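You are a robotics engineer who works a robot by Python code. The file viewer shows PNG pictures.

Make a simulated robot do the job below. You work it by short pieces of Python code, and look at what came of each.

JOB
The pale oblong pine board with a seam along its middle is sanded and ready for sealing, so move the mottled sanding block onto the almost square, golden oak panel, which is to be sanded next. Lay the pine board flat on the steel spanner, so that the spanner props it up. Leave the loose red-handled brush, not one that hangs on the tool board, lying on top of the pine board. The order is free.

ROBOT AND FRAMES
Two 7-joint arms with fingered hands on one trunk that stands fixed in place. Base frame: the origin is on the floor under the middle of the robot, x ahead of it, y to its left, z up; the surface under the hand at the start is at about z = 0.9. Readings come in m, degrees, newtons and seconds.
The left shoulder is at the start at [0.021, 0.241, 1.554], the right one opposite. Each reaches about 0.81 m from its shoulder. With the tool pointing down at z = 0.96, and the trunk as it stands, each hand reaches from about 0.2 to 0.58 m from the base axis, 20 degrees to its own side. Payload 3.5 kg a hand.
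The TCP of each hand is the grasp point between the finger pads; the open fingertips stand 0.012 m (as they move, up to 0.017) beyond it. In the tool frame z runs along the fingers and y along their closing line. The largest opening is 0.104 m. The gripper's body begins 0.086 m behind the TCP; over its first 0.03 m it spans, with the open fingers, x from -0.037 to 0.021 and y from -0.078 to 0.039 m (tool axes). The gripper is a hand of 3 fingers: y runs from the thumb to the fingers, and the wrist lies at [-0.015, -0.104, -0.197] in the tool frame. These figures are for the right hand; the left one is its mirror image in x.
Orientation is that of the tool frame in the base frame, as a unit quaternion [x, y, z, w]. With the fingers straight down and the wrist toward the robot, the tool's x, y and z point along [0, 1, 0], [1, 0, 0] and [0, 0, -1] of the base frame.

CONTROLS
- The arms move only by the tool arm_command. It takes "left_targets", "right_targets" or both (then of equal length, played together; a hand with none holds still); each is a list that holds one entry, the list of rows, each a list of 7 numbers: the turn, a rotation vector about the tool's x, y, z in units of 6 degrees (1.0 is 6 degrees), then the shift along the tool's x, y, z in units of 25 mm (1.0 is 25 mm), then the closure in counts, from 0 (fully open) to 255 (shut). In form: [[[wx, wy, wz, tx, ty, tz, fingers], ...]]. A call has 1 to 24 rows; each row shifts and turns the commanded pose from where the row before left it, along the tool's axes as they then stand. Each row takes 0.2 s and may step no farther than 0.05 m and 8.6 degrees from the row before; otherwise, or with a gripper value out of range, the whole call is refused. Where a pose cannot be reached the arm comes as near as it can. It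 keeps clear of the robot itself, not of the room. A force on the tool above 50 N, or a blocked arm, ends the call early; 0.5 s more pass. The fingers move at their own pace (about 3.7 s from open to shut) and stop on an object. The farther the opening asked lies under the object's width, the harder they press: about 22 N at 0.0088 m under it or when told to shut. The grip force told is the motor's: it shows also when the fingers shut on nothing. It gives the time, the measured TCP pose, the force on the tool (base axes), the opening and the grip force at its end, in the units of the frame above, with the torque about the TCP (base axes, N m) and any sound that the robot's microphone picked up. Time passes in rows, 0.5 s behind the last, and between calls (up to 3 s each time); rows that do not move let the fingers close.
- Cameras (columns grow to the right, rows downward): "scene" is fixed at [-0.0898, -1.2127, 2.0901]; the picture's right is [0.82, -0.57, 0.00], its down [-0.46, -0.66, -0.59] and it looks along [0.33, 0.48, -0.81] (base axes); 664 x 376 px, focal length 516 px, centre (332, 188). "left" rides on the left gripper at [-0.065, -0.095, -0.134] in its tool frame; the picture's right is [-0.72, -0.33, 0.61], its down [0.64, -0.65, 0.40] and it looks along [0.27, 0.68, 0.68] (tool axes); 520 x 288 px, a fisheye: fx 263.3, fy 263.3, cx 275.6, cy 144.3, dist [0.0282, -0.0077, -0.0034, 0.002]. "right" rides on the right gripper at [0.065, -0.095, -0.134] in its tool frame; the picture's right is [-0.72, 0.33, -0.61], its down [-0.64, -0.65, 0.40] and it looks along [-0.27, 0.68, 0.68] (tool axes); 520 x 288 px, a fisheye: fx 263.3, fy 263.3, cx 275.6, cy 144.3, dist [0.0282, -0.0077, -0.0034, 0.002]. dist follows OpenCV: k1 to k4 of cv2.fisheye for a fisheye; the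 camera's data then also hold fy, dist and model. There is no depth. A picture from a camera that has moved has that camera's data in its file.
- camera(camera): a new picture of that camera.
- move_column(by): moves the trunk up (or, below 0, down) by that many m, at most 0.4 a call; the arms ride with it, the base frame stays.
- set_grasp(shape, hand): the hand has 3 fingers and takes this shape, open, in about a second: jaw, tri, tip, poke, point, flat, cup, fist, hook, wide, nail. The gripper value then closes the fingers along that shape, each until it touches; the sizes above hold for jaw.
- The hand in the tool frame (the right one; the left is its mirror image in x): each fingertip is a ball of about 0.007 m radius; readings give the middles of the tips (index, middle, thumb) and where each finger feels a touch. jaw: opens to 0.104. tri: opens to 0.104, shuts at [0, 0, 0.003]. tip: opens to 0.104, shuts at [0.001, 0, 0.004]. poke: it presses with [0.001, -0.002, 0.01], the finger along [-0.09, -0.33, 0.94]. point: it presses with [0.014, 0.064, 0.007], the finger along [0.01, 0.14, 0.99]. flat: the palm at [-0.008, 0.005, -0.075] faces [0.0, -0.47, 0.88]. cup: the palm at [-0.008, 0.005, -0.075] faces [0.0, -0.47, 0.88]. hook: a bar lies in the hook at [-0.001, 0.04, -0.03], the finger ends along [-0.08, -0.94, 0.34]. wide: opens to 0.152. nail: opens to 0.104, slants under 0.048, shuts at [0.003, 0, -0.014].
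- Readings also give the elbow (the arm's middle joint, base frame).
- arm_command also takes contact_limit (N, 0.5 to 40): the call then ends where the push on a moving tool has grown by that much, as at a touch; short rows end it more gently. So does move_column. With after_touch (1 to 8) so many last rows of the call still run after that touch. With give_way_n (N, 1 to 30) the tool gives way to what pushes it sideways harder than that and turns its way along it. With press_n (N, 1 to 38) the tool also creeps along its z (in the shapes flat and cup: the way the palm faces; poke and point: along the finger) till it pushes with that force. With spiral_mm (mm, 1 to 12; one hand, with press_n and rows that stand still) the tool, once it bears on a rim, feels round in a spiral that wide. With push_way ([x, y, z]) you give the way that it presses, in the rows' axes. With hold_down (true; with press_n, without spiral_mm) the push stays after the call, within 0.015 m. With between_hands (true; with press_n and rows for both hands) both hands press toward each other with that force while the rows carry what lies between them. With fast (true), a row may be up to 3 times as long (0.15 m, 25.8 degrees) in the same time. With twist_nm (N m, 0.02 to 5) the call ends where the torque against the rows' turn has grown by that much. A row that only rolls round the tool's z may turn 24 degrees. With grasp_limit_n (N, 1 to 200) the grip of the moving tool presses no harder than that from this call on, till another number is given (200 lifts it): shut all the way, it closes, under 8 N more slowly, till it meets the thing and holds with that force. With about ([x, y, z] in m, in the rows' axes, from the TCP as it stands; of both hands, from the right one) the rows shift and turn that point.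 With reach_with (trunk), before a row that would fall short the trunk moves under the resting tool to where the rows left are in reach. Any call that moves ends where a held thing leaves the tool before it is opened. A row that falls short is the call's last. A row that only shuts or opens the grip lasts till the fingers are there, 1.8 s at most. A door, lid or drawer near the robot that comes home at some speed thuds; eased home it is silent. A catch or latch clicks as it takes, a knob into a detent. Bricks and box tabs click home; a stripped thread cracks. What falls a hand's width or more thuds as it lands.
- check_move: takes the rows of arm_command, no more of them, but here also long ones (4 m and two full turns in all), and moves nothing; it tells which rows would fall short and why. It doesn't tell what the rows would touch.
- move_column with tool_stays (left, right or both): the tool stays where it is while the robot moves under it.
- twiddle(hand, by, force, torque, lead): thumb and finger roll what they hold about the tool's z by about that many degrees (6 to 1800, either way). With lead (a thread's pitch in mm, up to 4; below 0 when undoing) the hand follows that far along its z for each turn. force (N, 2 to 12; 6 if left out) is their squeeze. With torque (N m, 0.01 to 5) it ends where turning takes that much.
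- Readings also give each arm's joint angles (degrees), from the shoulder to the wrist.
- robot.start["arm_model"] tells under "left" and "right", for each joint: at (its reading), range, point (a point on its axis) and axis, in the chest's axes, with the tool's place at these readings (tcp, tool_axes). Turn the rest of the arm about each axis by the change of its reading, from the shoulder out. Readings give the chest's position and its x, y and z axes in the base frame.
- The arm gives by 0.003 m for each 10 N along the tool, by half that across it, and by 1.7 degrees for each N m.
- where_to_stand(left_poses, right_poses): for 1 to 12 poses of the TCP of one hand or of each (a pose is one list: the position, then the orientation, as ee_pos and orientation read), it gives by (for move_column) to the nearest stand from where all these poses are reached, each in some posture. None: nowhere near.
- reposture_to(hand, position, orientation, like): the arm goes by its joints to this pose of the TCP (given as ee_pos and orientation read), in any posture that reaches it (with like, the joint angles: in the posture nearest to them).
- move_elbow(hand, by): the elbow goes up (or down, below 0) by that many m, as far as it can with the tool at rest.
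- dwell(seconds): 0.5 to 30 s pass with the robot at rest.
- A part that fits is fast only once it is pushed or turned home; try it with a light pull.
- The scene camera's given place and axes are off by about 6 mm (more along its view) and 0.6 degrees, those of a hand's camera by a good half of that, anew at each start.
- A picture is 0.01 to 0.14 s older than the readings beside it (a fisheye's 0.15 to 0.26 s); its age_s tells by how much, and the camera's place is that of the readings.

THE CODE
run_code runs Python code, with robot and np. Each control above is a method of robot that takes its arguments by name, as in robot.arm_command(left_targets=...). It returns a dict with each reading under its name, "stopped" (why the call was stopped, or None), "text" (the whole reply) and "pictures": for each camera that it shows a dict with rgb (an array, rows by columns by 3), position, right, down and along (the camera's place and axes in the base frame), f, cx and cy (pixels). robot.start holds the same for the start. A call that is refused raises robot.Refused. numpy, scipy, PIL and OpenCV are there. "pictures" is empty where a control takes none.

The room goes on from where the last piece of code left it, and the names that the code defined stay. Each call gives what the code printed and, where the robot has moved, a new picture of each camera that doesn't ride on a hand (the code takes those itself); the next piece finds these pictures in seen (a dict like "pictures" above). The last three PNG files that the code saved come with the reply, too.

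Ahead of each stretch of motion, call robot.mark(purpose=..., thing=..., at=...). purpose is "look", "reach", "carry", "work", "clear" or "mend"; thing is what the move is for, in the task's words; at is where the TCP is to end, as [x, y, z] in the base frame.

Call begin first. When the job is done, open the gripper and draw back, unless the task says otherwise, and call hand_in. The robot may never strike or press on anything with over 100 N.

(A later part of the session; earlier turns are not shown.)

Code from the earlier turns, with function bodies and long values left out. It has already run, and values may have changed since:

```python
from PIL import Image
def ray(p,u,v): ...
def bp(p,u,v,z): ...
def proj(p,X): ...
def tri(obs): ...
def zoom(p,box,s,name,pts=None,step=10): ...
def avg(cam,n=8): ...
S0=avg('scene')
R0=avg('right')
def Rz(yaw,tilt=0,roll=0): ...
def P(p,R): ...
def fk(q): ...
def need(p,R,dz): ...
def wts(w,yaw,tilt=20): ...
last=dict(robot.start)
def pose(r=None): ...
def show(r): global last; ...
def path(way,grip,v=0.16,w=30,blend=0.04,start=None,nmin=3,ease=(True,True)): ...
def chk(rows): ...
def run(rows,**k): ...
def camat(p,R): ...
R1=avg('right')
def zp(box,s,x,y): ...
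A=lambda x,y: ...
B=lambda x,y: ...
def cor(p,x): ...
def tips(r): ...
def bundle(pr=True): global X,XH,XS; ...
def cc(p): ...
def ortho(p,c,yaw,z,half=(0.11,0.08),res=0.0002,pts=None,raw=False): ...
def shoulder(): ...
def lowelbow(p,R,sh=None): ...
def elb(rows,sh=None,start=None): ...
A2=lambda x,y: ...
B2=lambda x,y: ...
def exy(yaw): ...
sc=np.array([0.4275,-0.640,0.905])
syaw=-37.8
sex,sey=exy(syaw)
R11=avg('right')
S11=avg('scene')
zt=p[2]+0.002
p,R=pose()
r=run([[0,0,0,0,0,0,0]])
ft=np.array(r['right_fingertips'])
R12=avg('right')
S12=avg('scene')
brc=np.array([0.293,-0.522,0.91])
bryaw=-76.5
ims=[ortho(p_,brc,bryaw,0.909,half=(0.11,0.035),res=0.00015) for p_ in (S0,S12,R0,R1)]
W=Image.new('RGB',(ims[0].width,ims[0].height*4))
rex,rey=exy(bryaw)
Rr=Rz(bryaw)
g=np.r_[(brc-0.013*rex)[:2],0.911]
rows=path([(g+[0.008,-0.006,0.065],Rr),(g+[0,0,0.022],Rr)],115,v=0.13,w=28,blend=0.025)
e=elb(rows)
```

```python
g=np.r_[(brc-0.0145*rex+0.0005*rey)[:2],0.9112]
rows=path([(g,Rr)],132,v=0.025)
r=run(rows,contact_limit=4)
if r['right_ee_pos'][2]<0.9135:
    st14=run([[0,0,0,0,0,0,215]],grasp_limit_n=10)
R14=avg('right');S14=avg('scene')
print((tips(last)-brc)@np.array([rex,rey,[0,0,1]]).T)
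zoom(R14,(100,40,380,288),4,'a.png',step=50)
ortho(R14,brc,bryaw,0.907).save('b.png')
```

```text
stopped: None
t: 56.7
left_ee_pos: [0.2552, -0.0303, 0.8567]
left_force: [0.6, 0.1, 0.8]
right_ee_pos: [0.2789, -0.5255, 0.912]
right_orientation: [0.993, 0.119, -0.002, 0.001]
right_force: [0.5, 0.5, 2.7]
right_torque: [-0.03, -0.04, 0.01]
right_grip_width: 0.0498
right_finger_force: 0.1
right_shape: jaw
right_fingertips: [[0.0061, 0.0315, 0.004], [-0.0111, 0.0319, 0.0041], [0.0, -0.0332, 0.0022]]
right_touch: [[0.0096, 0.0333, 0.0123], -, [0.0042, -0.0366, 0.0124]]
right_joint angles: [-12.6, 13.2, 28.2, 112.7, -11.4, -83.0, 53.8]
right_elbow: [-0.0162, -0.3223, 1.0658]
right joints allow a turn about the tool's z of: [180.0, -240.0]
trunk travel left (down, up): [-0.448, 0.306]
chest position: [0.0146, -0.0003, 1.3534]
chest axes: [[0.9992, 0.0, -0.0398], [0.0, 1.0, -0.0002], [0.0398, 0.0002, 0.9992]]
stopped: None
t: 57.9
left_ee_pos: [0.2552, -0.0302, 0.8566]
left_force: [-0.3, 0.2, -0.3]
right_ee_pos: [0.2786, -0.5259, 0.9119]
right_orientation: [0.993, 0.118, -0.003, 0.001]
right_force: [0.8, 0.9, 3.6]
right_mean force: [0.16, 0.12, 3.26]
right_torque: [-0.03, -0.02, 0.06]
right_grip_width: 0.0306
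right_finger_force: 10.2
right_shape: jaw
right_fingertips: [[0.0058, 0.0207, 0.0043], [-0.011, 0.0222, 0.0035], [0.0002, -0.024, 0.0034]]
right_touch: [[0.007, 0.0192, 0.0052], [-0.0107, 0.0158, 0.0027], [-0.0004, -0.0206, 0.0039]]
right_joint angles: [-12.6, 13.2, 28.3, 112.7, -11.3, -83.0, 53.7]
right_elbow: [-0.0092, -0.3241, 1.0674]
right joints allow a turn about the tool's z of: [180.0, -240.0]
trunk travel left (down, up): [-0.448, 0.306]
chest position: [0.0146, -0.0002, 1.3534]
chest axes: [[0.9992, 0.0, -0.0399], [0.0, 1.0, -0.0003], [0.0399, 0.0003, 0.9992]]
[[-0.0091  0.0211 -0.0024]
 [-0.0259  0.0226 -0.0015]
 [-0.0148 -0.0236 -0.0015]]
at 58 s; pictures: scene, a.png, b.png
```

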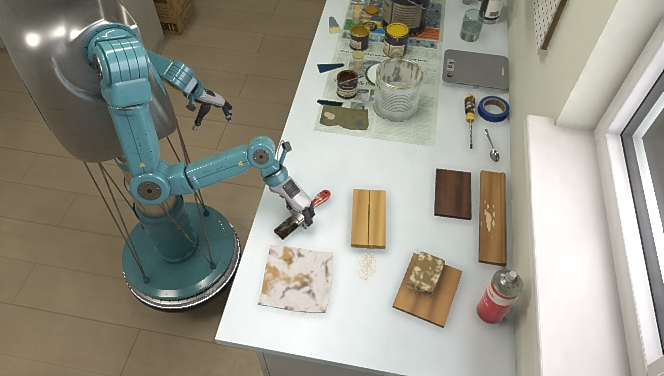

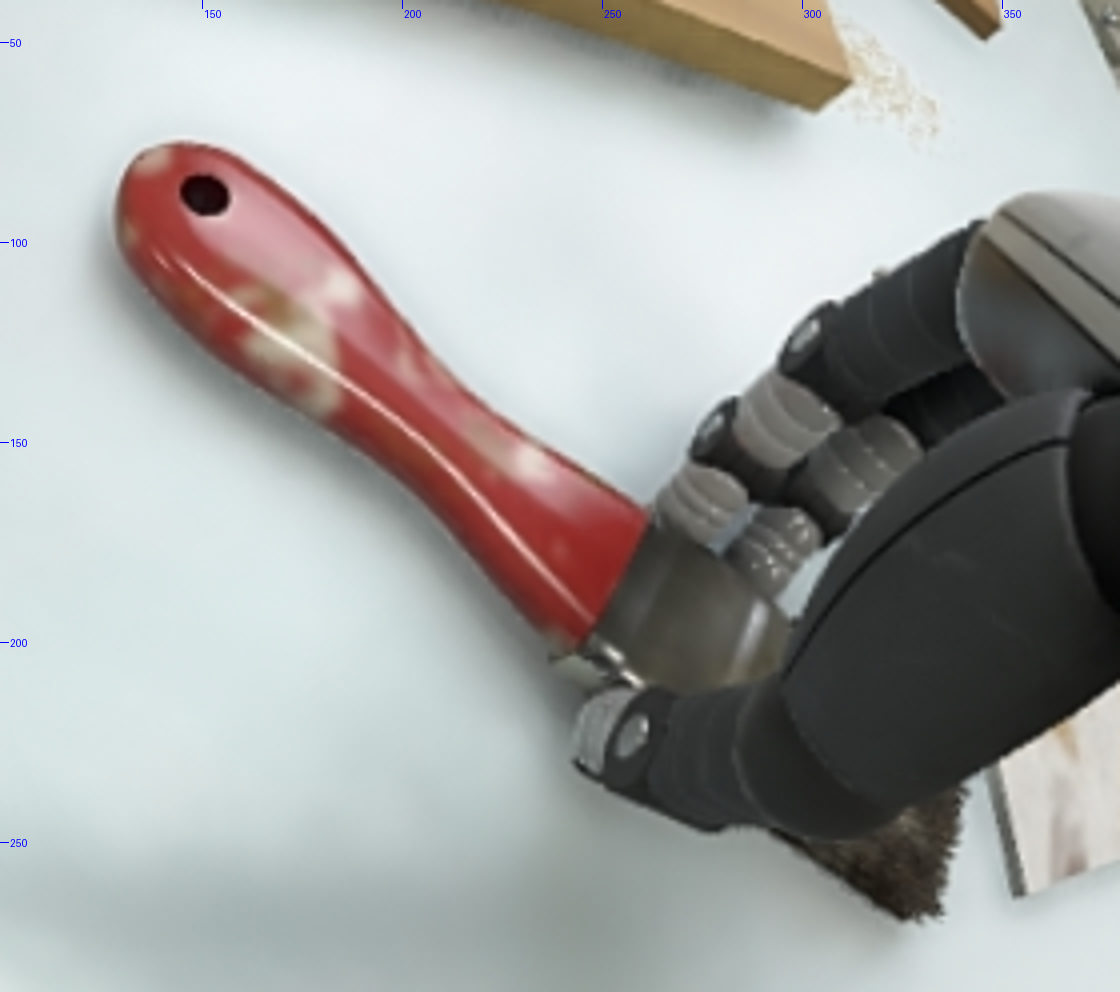

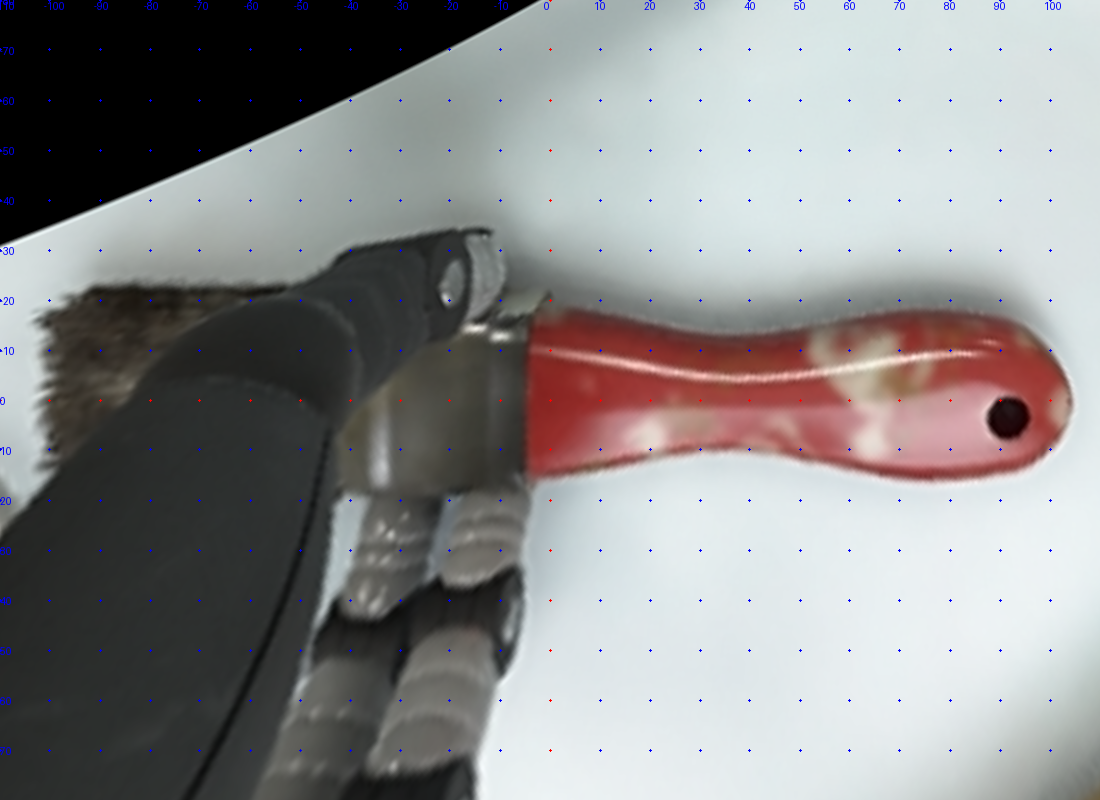

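```python
p,R=pose()
btg=np.r_[(sc-0.0135*sex+0.001*sey)[:2],0.935];Rq=Rz(-37.4)
rows=path([(p+[0,0,0.06],R),(btg+[0,0,0.045],Rq),(btg+[0,0,0.012],Rq)],215,v=0.10,w=25,blend=0.025);chk(rows);e=elb(rows)
if e>0.99:
    robot.mark(purpose='carry',thing='red-handled brush',at=btg.tolist())
    st15=run(rows);R15=avg('right');S15=avg('scene')
    p,R=pose();print((p-sc)@np.array([sex,sey,[0,0,1]]).T)
    zoom(R15,(100,40,380,288),4,'a.png',step=50)
    ortho(R15,sc,syaw,p[2]-0.005).save('b.png');ortho(R15,sc,syaw,0.9225).save('c.png')
```

```text
every row is in reach
right fingertips at the last pose, as now bent (base frame): [[0.44, -0.66, 0.942], [0.43, -0.674, 0.943], [0.4, -0.637, 0.943]]
rows 17 lowest possible elbow [1.0497 0.2011 0.3655] max reach 0.5083789979200395
stopped: None
t: 61.8
left_ee_pos: [0.2553, -0.0304, 0.8567]
left_force: [0.2, 0.0, 0.2]
right_ee_pos: [0.4184, -0.6511, 0.9458]
right_orientation: [0.898, 0.44, 0.001, -0.002]
right_force: [0.0, 0.8, -0.6]
right_torque: [0.0, 0.03, -0.02]
right_grip_width: 0.0305
right_finger_force: 10.3
right_shape: jaw
right_fingertips: [[0.0058, 0.0207, 0.0043], [-0.011, 0.0222, 0.0035], [0.0002, -0.024, 0.0034]]
right_touch: [[0.0064, 0.0169, 0.0041], [-0.0112, 0.015, 0.0029], [0.0001, -0.0192, 0.0031]]
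right_joint angles: [11.1, 40.3, 23.4, 69.7, 27.1, -59.6, 8.2]
right_elbow: [0.0961, -0.4481, 1.137]
right joints allow a turn about the tool's z of: [90.0, -50.0]
trunk travel left (down, up): [-0.448, 0.306]
chest position: [0.0147, -0.0005, 1.3534]
chest axes: [[0.9992, 0.0, -0.0399], [0.0, 1.0, 0.0], [0.0399, 0.0, 0.9992]]
[-0.0143 -0.0004  0.0408]
at 62 s; pictures: scene, a.png, b.png, c.png
```

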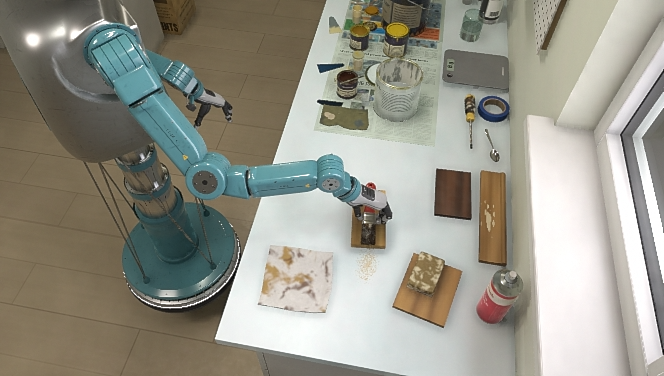

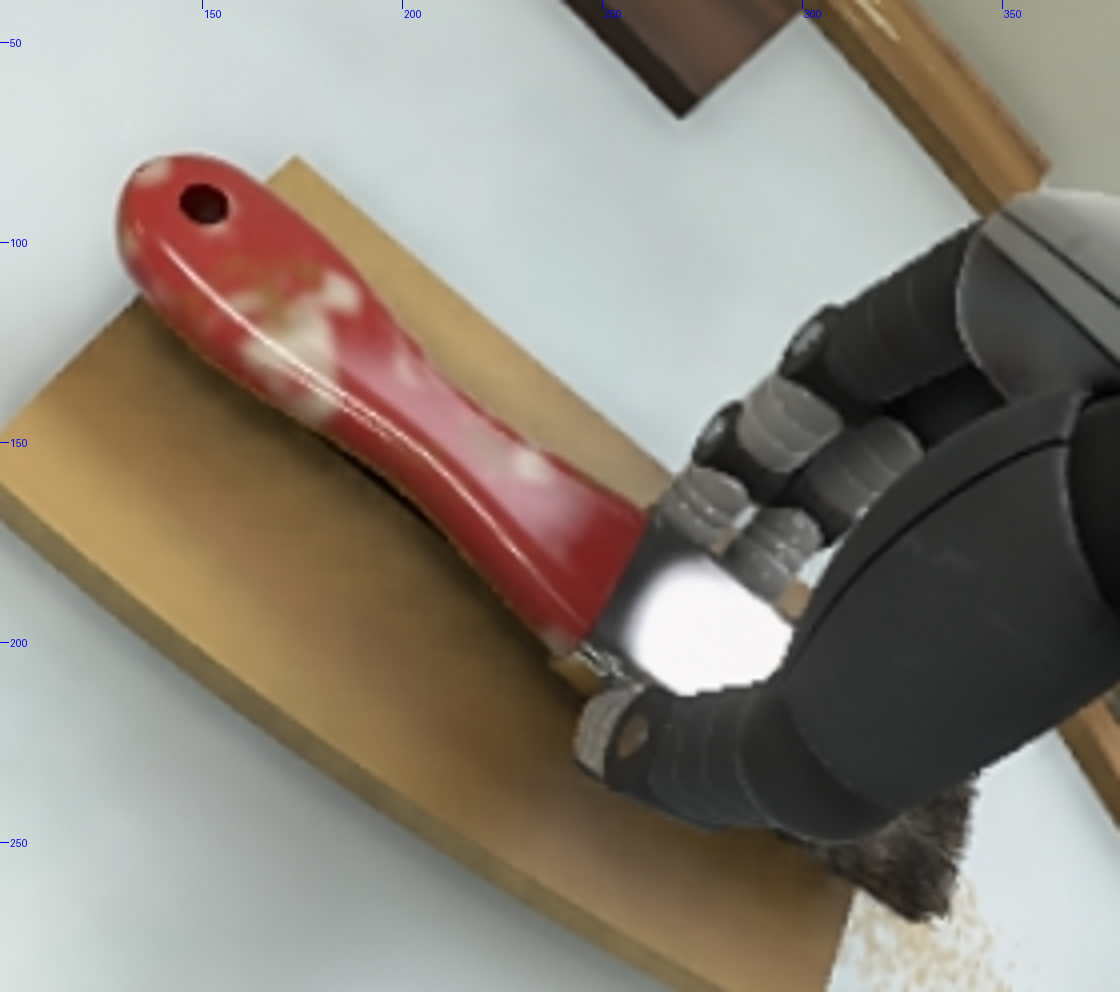

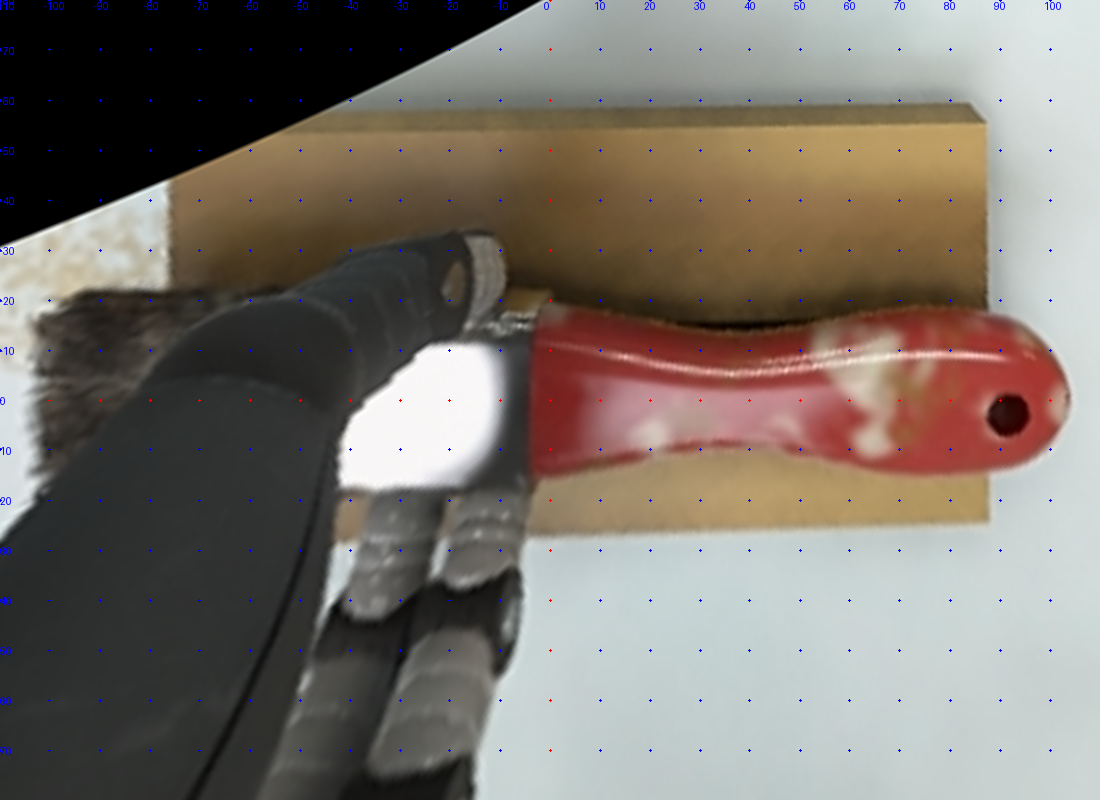

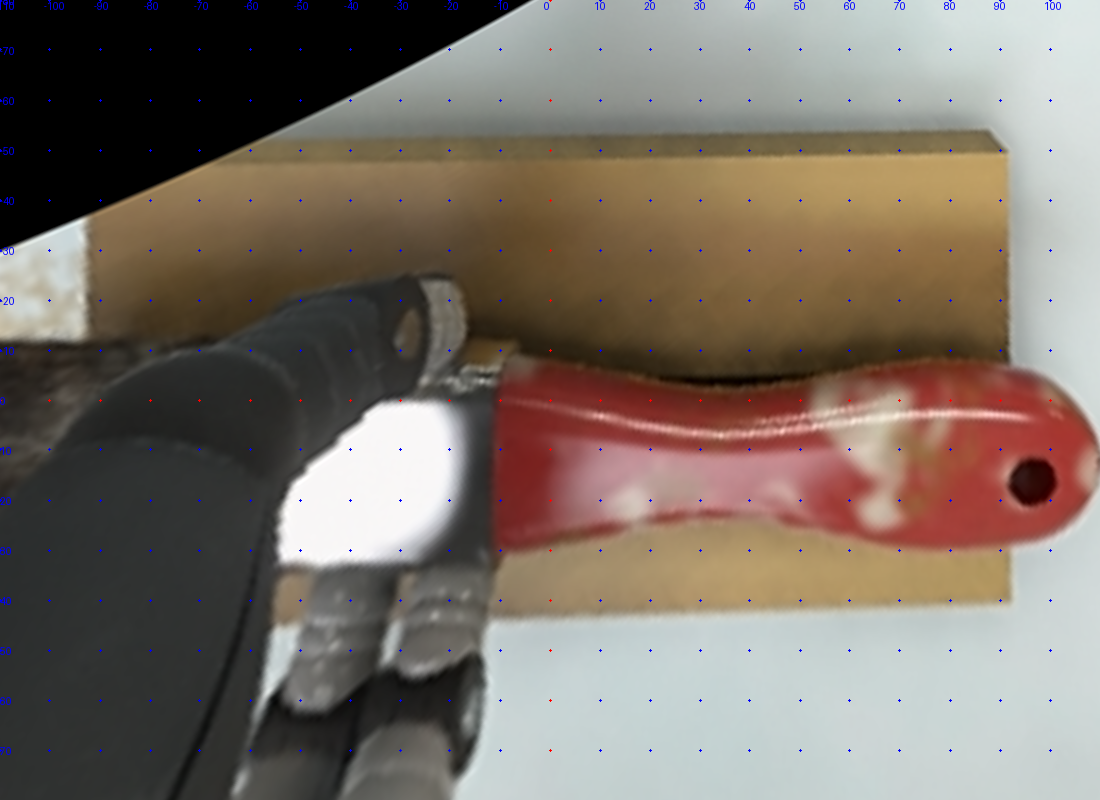

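```python
p,R=pose()
rows=path([(np.r_[(p+0.0005*sey)[:2],0.9335],R)],215,v=0.008)
st16=run(rows,contact_limit=2)
R16=avg('right');S16=avg('scene')
p,R=pose();print((p-sc)@np.array([sex,sey,[0,0,1]]).T)
zoom(R16,(80,40,380,288),4,'a.png',step=50)
ortho(R16,sc,syaw,0.9225).save('c.png')
```

```text
stopped: stopped in row 10 (right hand): the force on the tool changed by as much as was asked; the commanded pose now lies on the row's line, as far along as the tool got
t: 64.3
left_ee_pos: [0.2552, -0.0304, 0.8566]
left_force: [-0.6, -0.2, 0.5]
right_ee_pos: [0.42, -0.6521, 0.9356]
right_orientation: [0.898, 0.44, 0.001, -0.002]
right_force: [0.9, -0.7, -0.2]
right_torque: [0.02, 0.01, 0.02]
right_grip_width: 0.0305
right_finger_force: 10.1
right_shape: jaw
right_fingertips: [[0.0058, 0.0207, 0.0043], [-0.011, 0.0222, 0.0035], [0.0002, -0.024, 0.0034]]
right_touch: [[0.0055, 0.0168, 0.0055], [-0.0114, 0.0166, 0.0034], [0.0003, -0.0191, 0.0023]]
right_joint angles: [11.7, 39.8, 22.8, 67.6, 26.9, -57.8, 7.6]
right_elbow: [0.097, -0.4416, 1.1334]
right joints allow a turn about the tool's z of: [80.0, -50.0]
trunk travel left (down, up): [-0.448, 0.306]
chest position: [0.0146, -0.0005, 1.3533]
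chest axes: [[0.9992, 0.0, -0.0399], [0.0, 1.0, 0.0], [0.0399, 0.0, 0.9992]]
stopped in row 10 (right hand): the force on the tool changed by as much as was asked; the commanded pose now lies on the row's line, as far along as the tool got
[-0.0142  0.0015  0.0306]
at 64 s; pictures: scene, a.png, c.png
```

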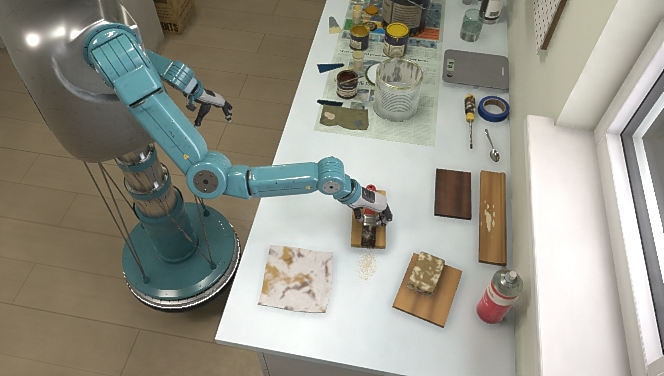

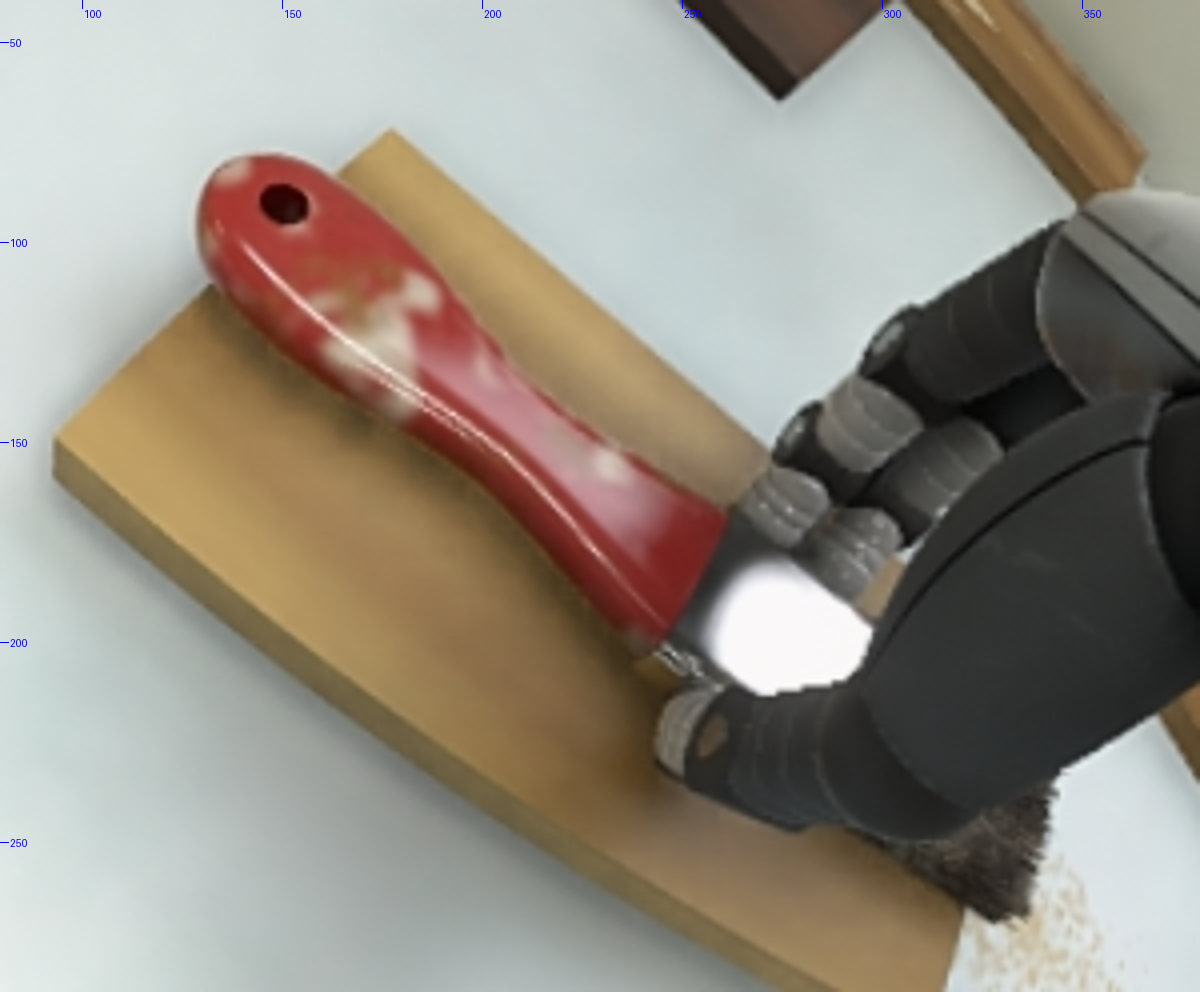

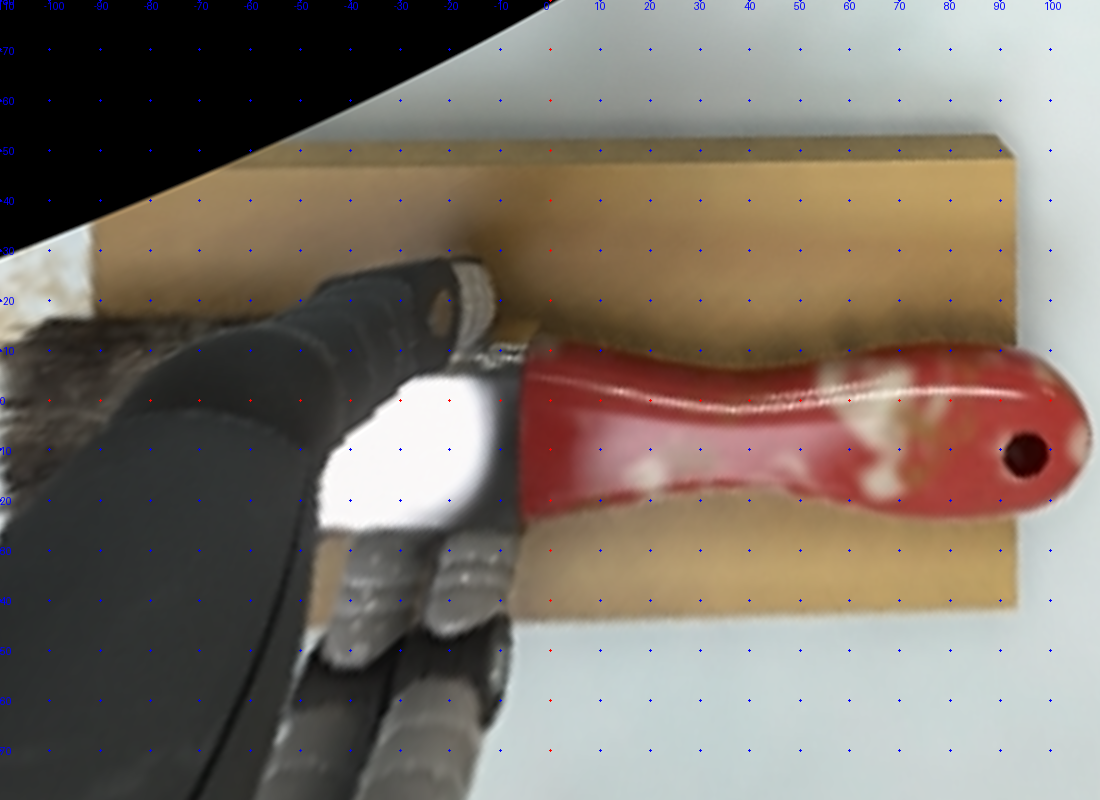

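```python
p,R=pose()
end=np.array([0.31,-0.55,1.07])
robot.mark(purpose='clear',thing='red-handled brush',at=end.tolist())
r=run([[0,0,0,0,0,-0.025,150],[0,0,0,0,0,0,135]])
R17=avg('right',4);ortho(R17,sc,syaw,0.9225).save('c.png')
if r['right_grip_width']>0.043:
    p,R=pose()
    rows=path([(p+[0,0,0.07],R),(end,R)],0,v=0.11,blend=0.03)
    for i,w in enumerate(rows): w[6]=float(np.interp(i,[0,1,len(rows)-2],[135,135,0]))
    chk(rows);e=elb(rows)
    if e>0.99:
        st18=run(rows);R18=avg('right');S18=avg('scene')
        zoom(R18,(100,20,400,288),4,'a.png',step=50)
        zoom(S18,(320,150,540,340),6,'b.png')
```

```text
stopped: None
t: 65.9
left_ee_pos: [0.2553, -0.0304, 0.8566]
left_force: [0.3, 1.0, 0.1]
right_ee_pos: [0.4197, -0.652, 0.936]
right_orientation: [0.898, 0.44, 0.001, -0.001]
right_force: [-0.1, 1.0, 0.4]
right_torque: [0.01, 0.02, 0.02]
right_grip_width: 0.0468
right_finger_force: 0.0
right_shape: jaw
right_fingertips: [[0.0056, 0.0306, 0.0047], [-0.0113, 0.0309, 0.0036], [-0.0006, -0.0312, 0.003]]
right_joint angles: [11.6, 39.8, 22.9, 67.8, 26.9, -57.9, 7.7]
right_elbow: [0.097, -0.4416, 1.1334]
right joints allow a turn about the tool's z of: [80.0, -50.0]
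trunk travel left (down, up): [-0.448, 0.306]
chest position: [0.0146, -0.0005, 1.3534]
chest axes: [[0.9992, 0.0, -0.0399], [0.0, 1.0, 0.0], [0.0399, 0.0, 0.9992]]
every row is in reach
right fingertips at the last pose, as now bent (base frame): [[0.338, -0.565, 1.066], [0.327, -0.578, 1.066], [0.284, -0.531, 1.067]]
rows 13 lowest possible elbow [1.0724 0.3091 0.3274] max reach 0.5100978276421434
stopped: None
t: 68.9
left_ee_pos: [0.2552, -0.0304, 0.8567]
left_force: [0.2, 0.7, 0.4]
right_ee_pos: [0.3083, -0.5501, 1.0718]
right_orientation: [0.898, 0.44, 0.0, -0.001]
right_force: [0.6, 0.4, 0.1]
right_torque: [0.02, 0.01, -0.02]
right_grip_width: 0.098
right_finger_force: 0.0
right_shape: jaw
right_fingertips: [[0.0055, 0.0564, 0.003], [-0.0106, 0.0587, 0.0039], [0.0001, -0.0587, 0.0007]]
right_joint angles: [-13.3, 34.5, 44.5, 123.5, 31.0, -92.3, 20.4]
right_elbow: [-0.008, -0.4274, 1.1208]
right joints allow a turn about the tool's z of: [40.0, -210.0]
trunk travel left (down, up): [-0.448, 0.306]
chest position: [0.0146, -0.0005, 1.3534]
chest axes: [[0.9992, 0.0, -0.0398], [0.0, 1.0, 0.0], [0.0398, 0.0, 0.9992]]
at 70 s; pictures: scene, c.png, a.png, b.png
```

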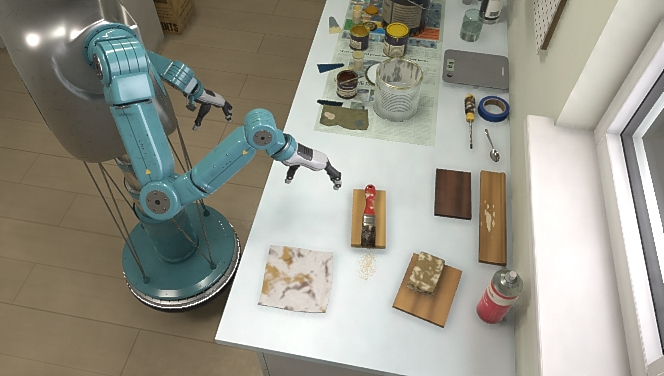

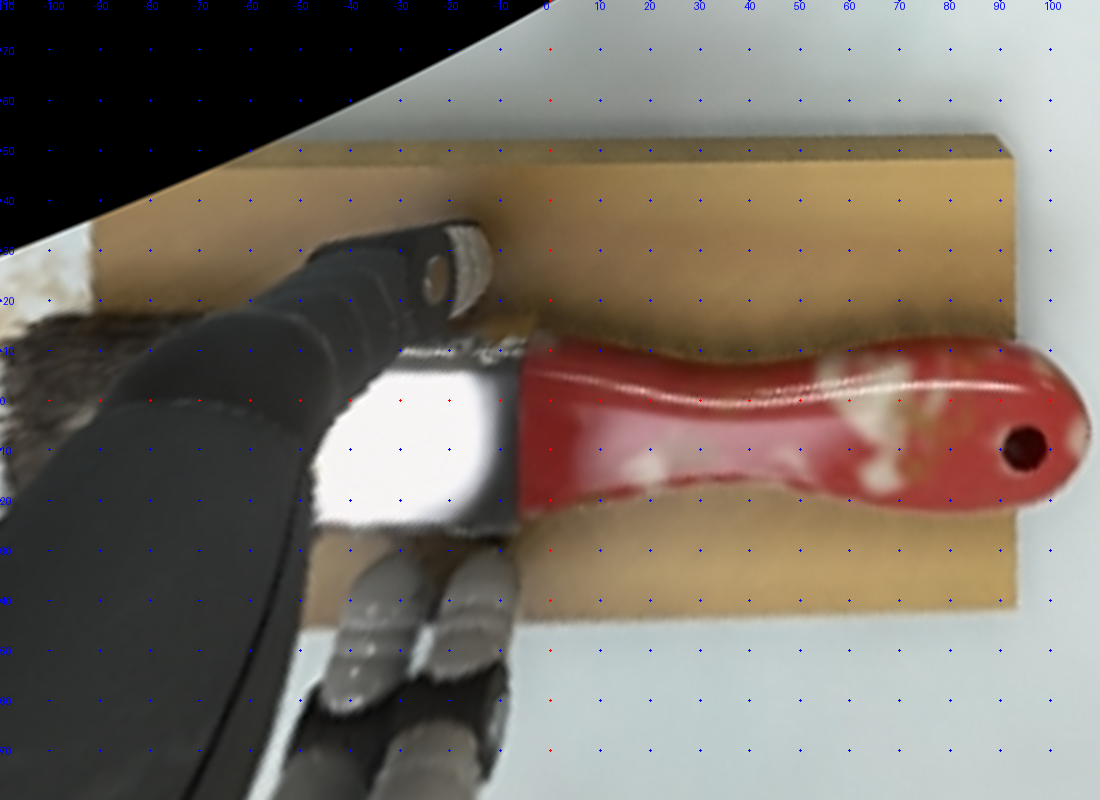

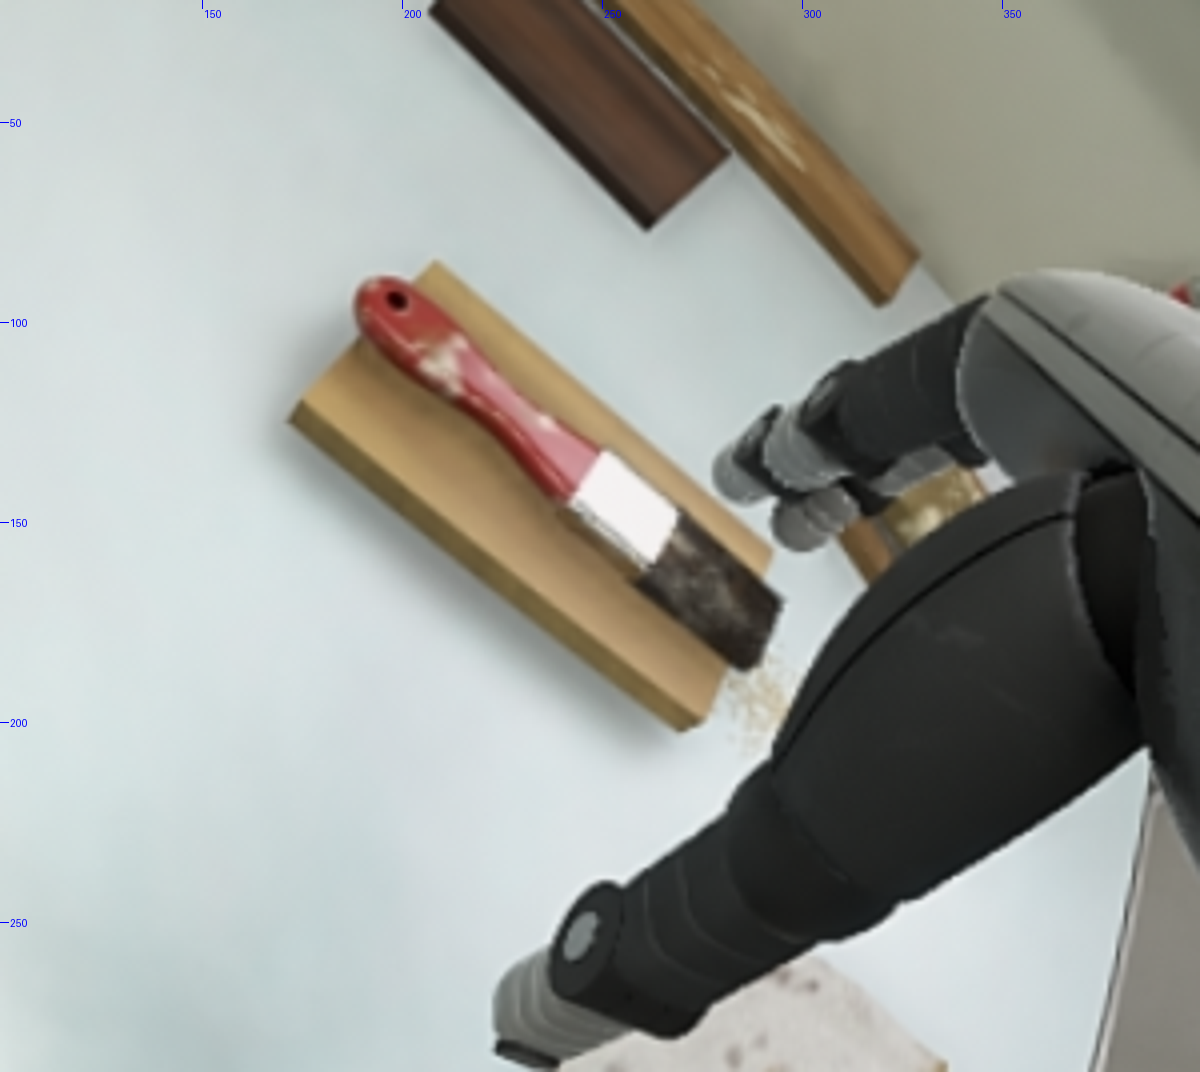

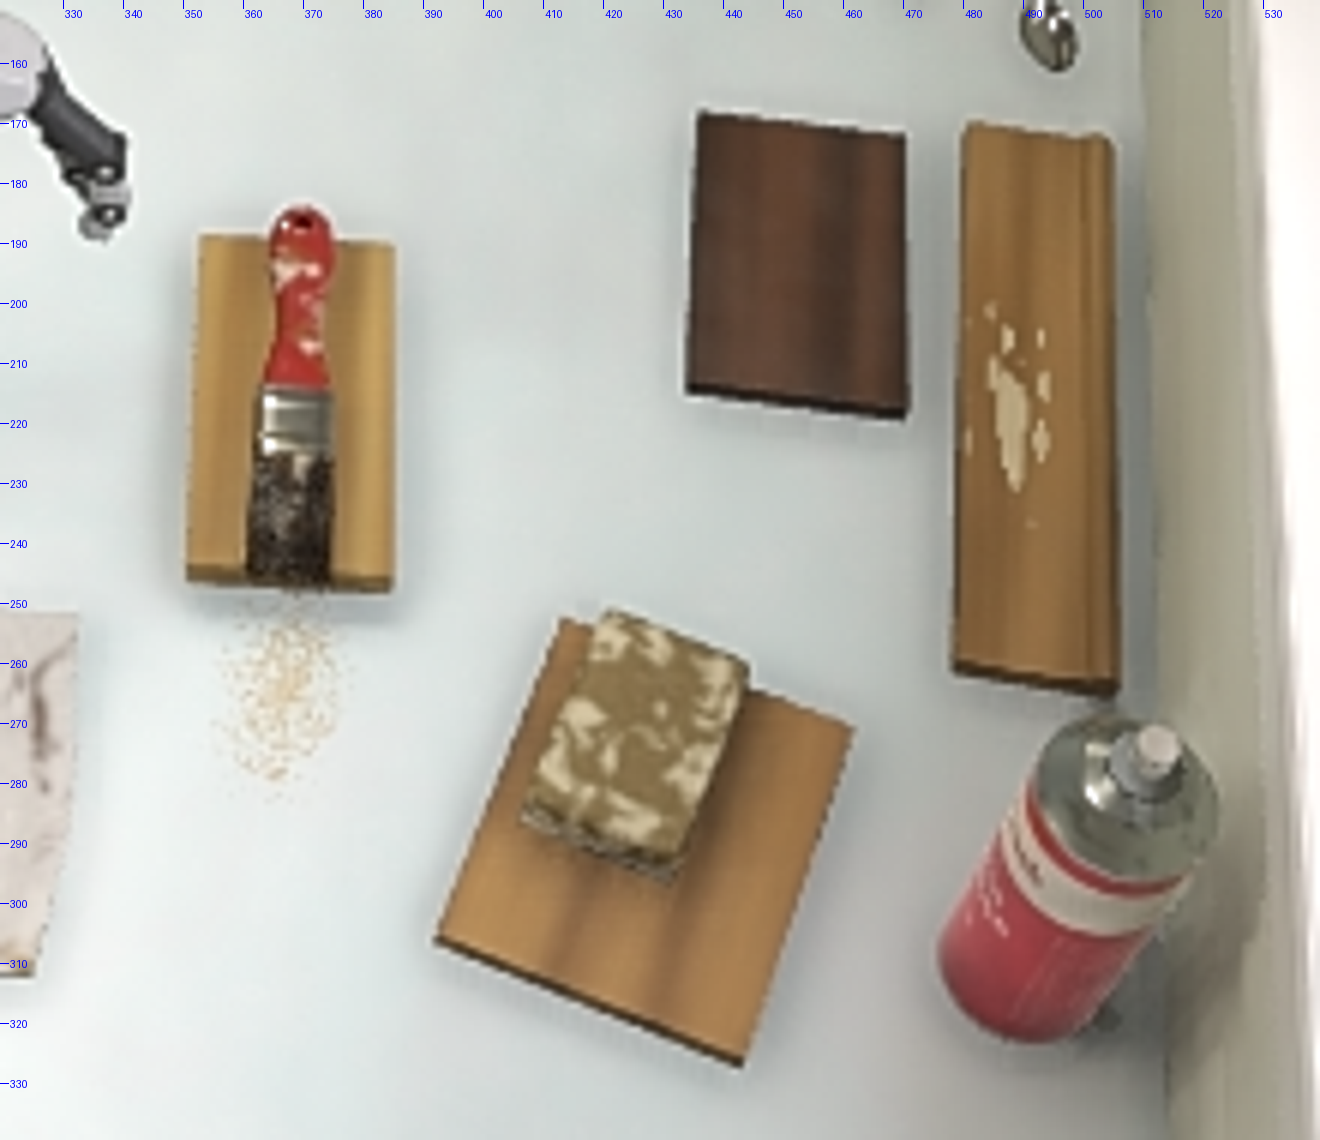

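```python
Ah=lambda x,y: zp((100,20),4,x,y);As=lambda x,y: zp((320,150),6,x,y)
for n,h,s in [('FL',(299,399),(200,234)),('FR',(436,259),(396,242)),('NR',(775,552),(394,577)),('NL',(705,717),(186,564))]:
    print(n,tri([(cc(R18),*Ah(*h)),(cc(S18),*As(*s))]))
Sf=avg('scene')
d=np.abs(Sf['rgb'].astype(float)-S0['rgb']).max(2)
Image.fromarray(np.clip(d*3,0,255).astype(np.uint8)).resize((1328,752)).save('a.png')
print(np.abs(Sf['rgb'][175:260,340:395].astype(float)-S18['rgb'][175:260,340:395]).mean())
```

```text
FL (array([ 0.4476, -0.5372,  0.9178]), [0.0007281660329115355, 0.0007281660329115835])
FR (array([ 0.5203, -0.5931,  0.9181]), [0.000977366775498981, 0.000977366775498885])
NR (array([ 0.4077, -0.7366,  0.9233]), [0.00015754911684951234, 0.0001575491168495352])
NL (array([ 0.3375, -0.681 ,  0.9241]), [0.0004447885468822923, 0.00044478854688234616])
0.33119429590017824
at 72 s; pictures: a.png
```

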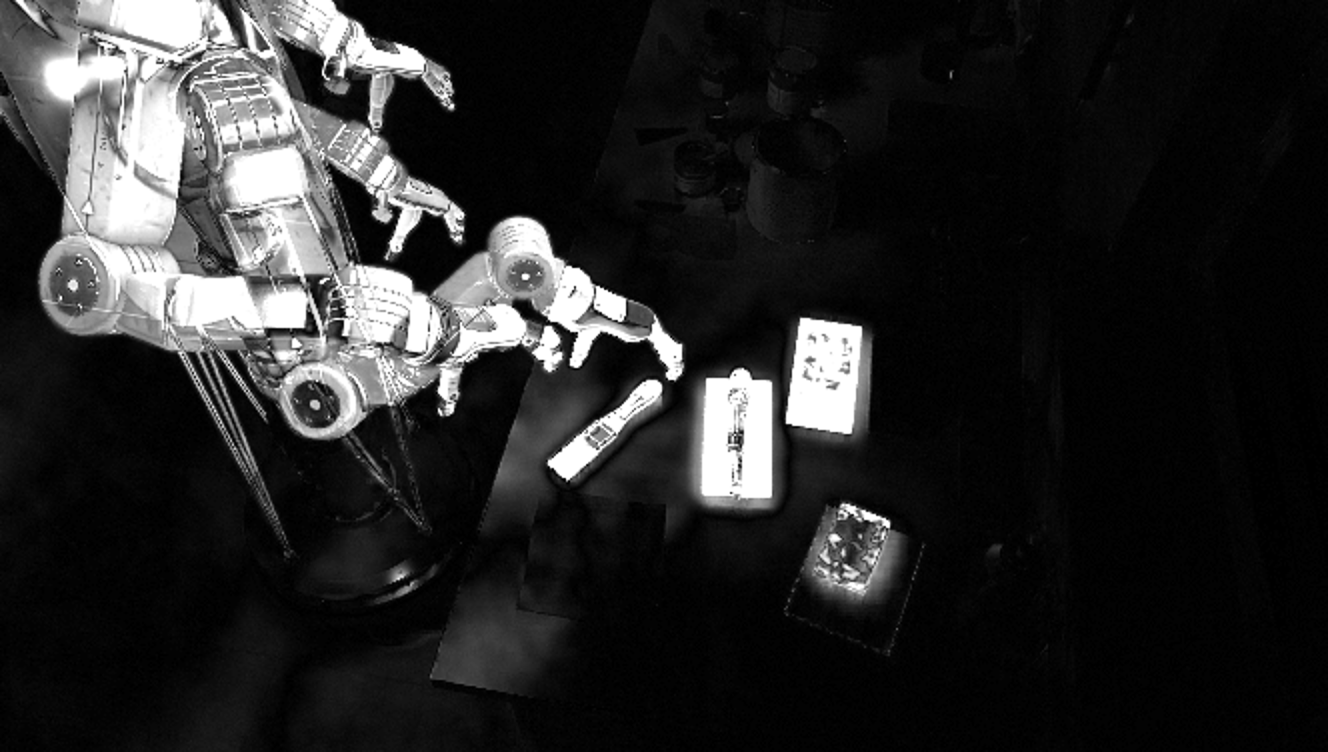

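Request:
hand_in()

```text
Handed in.
```

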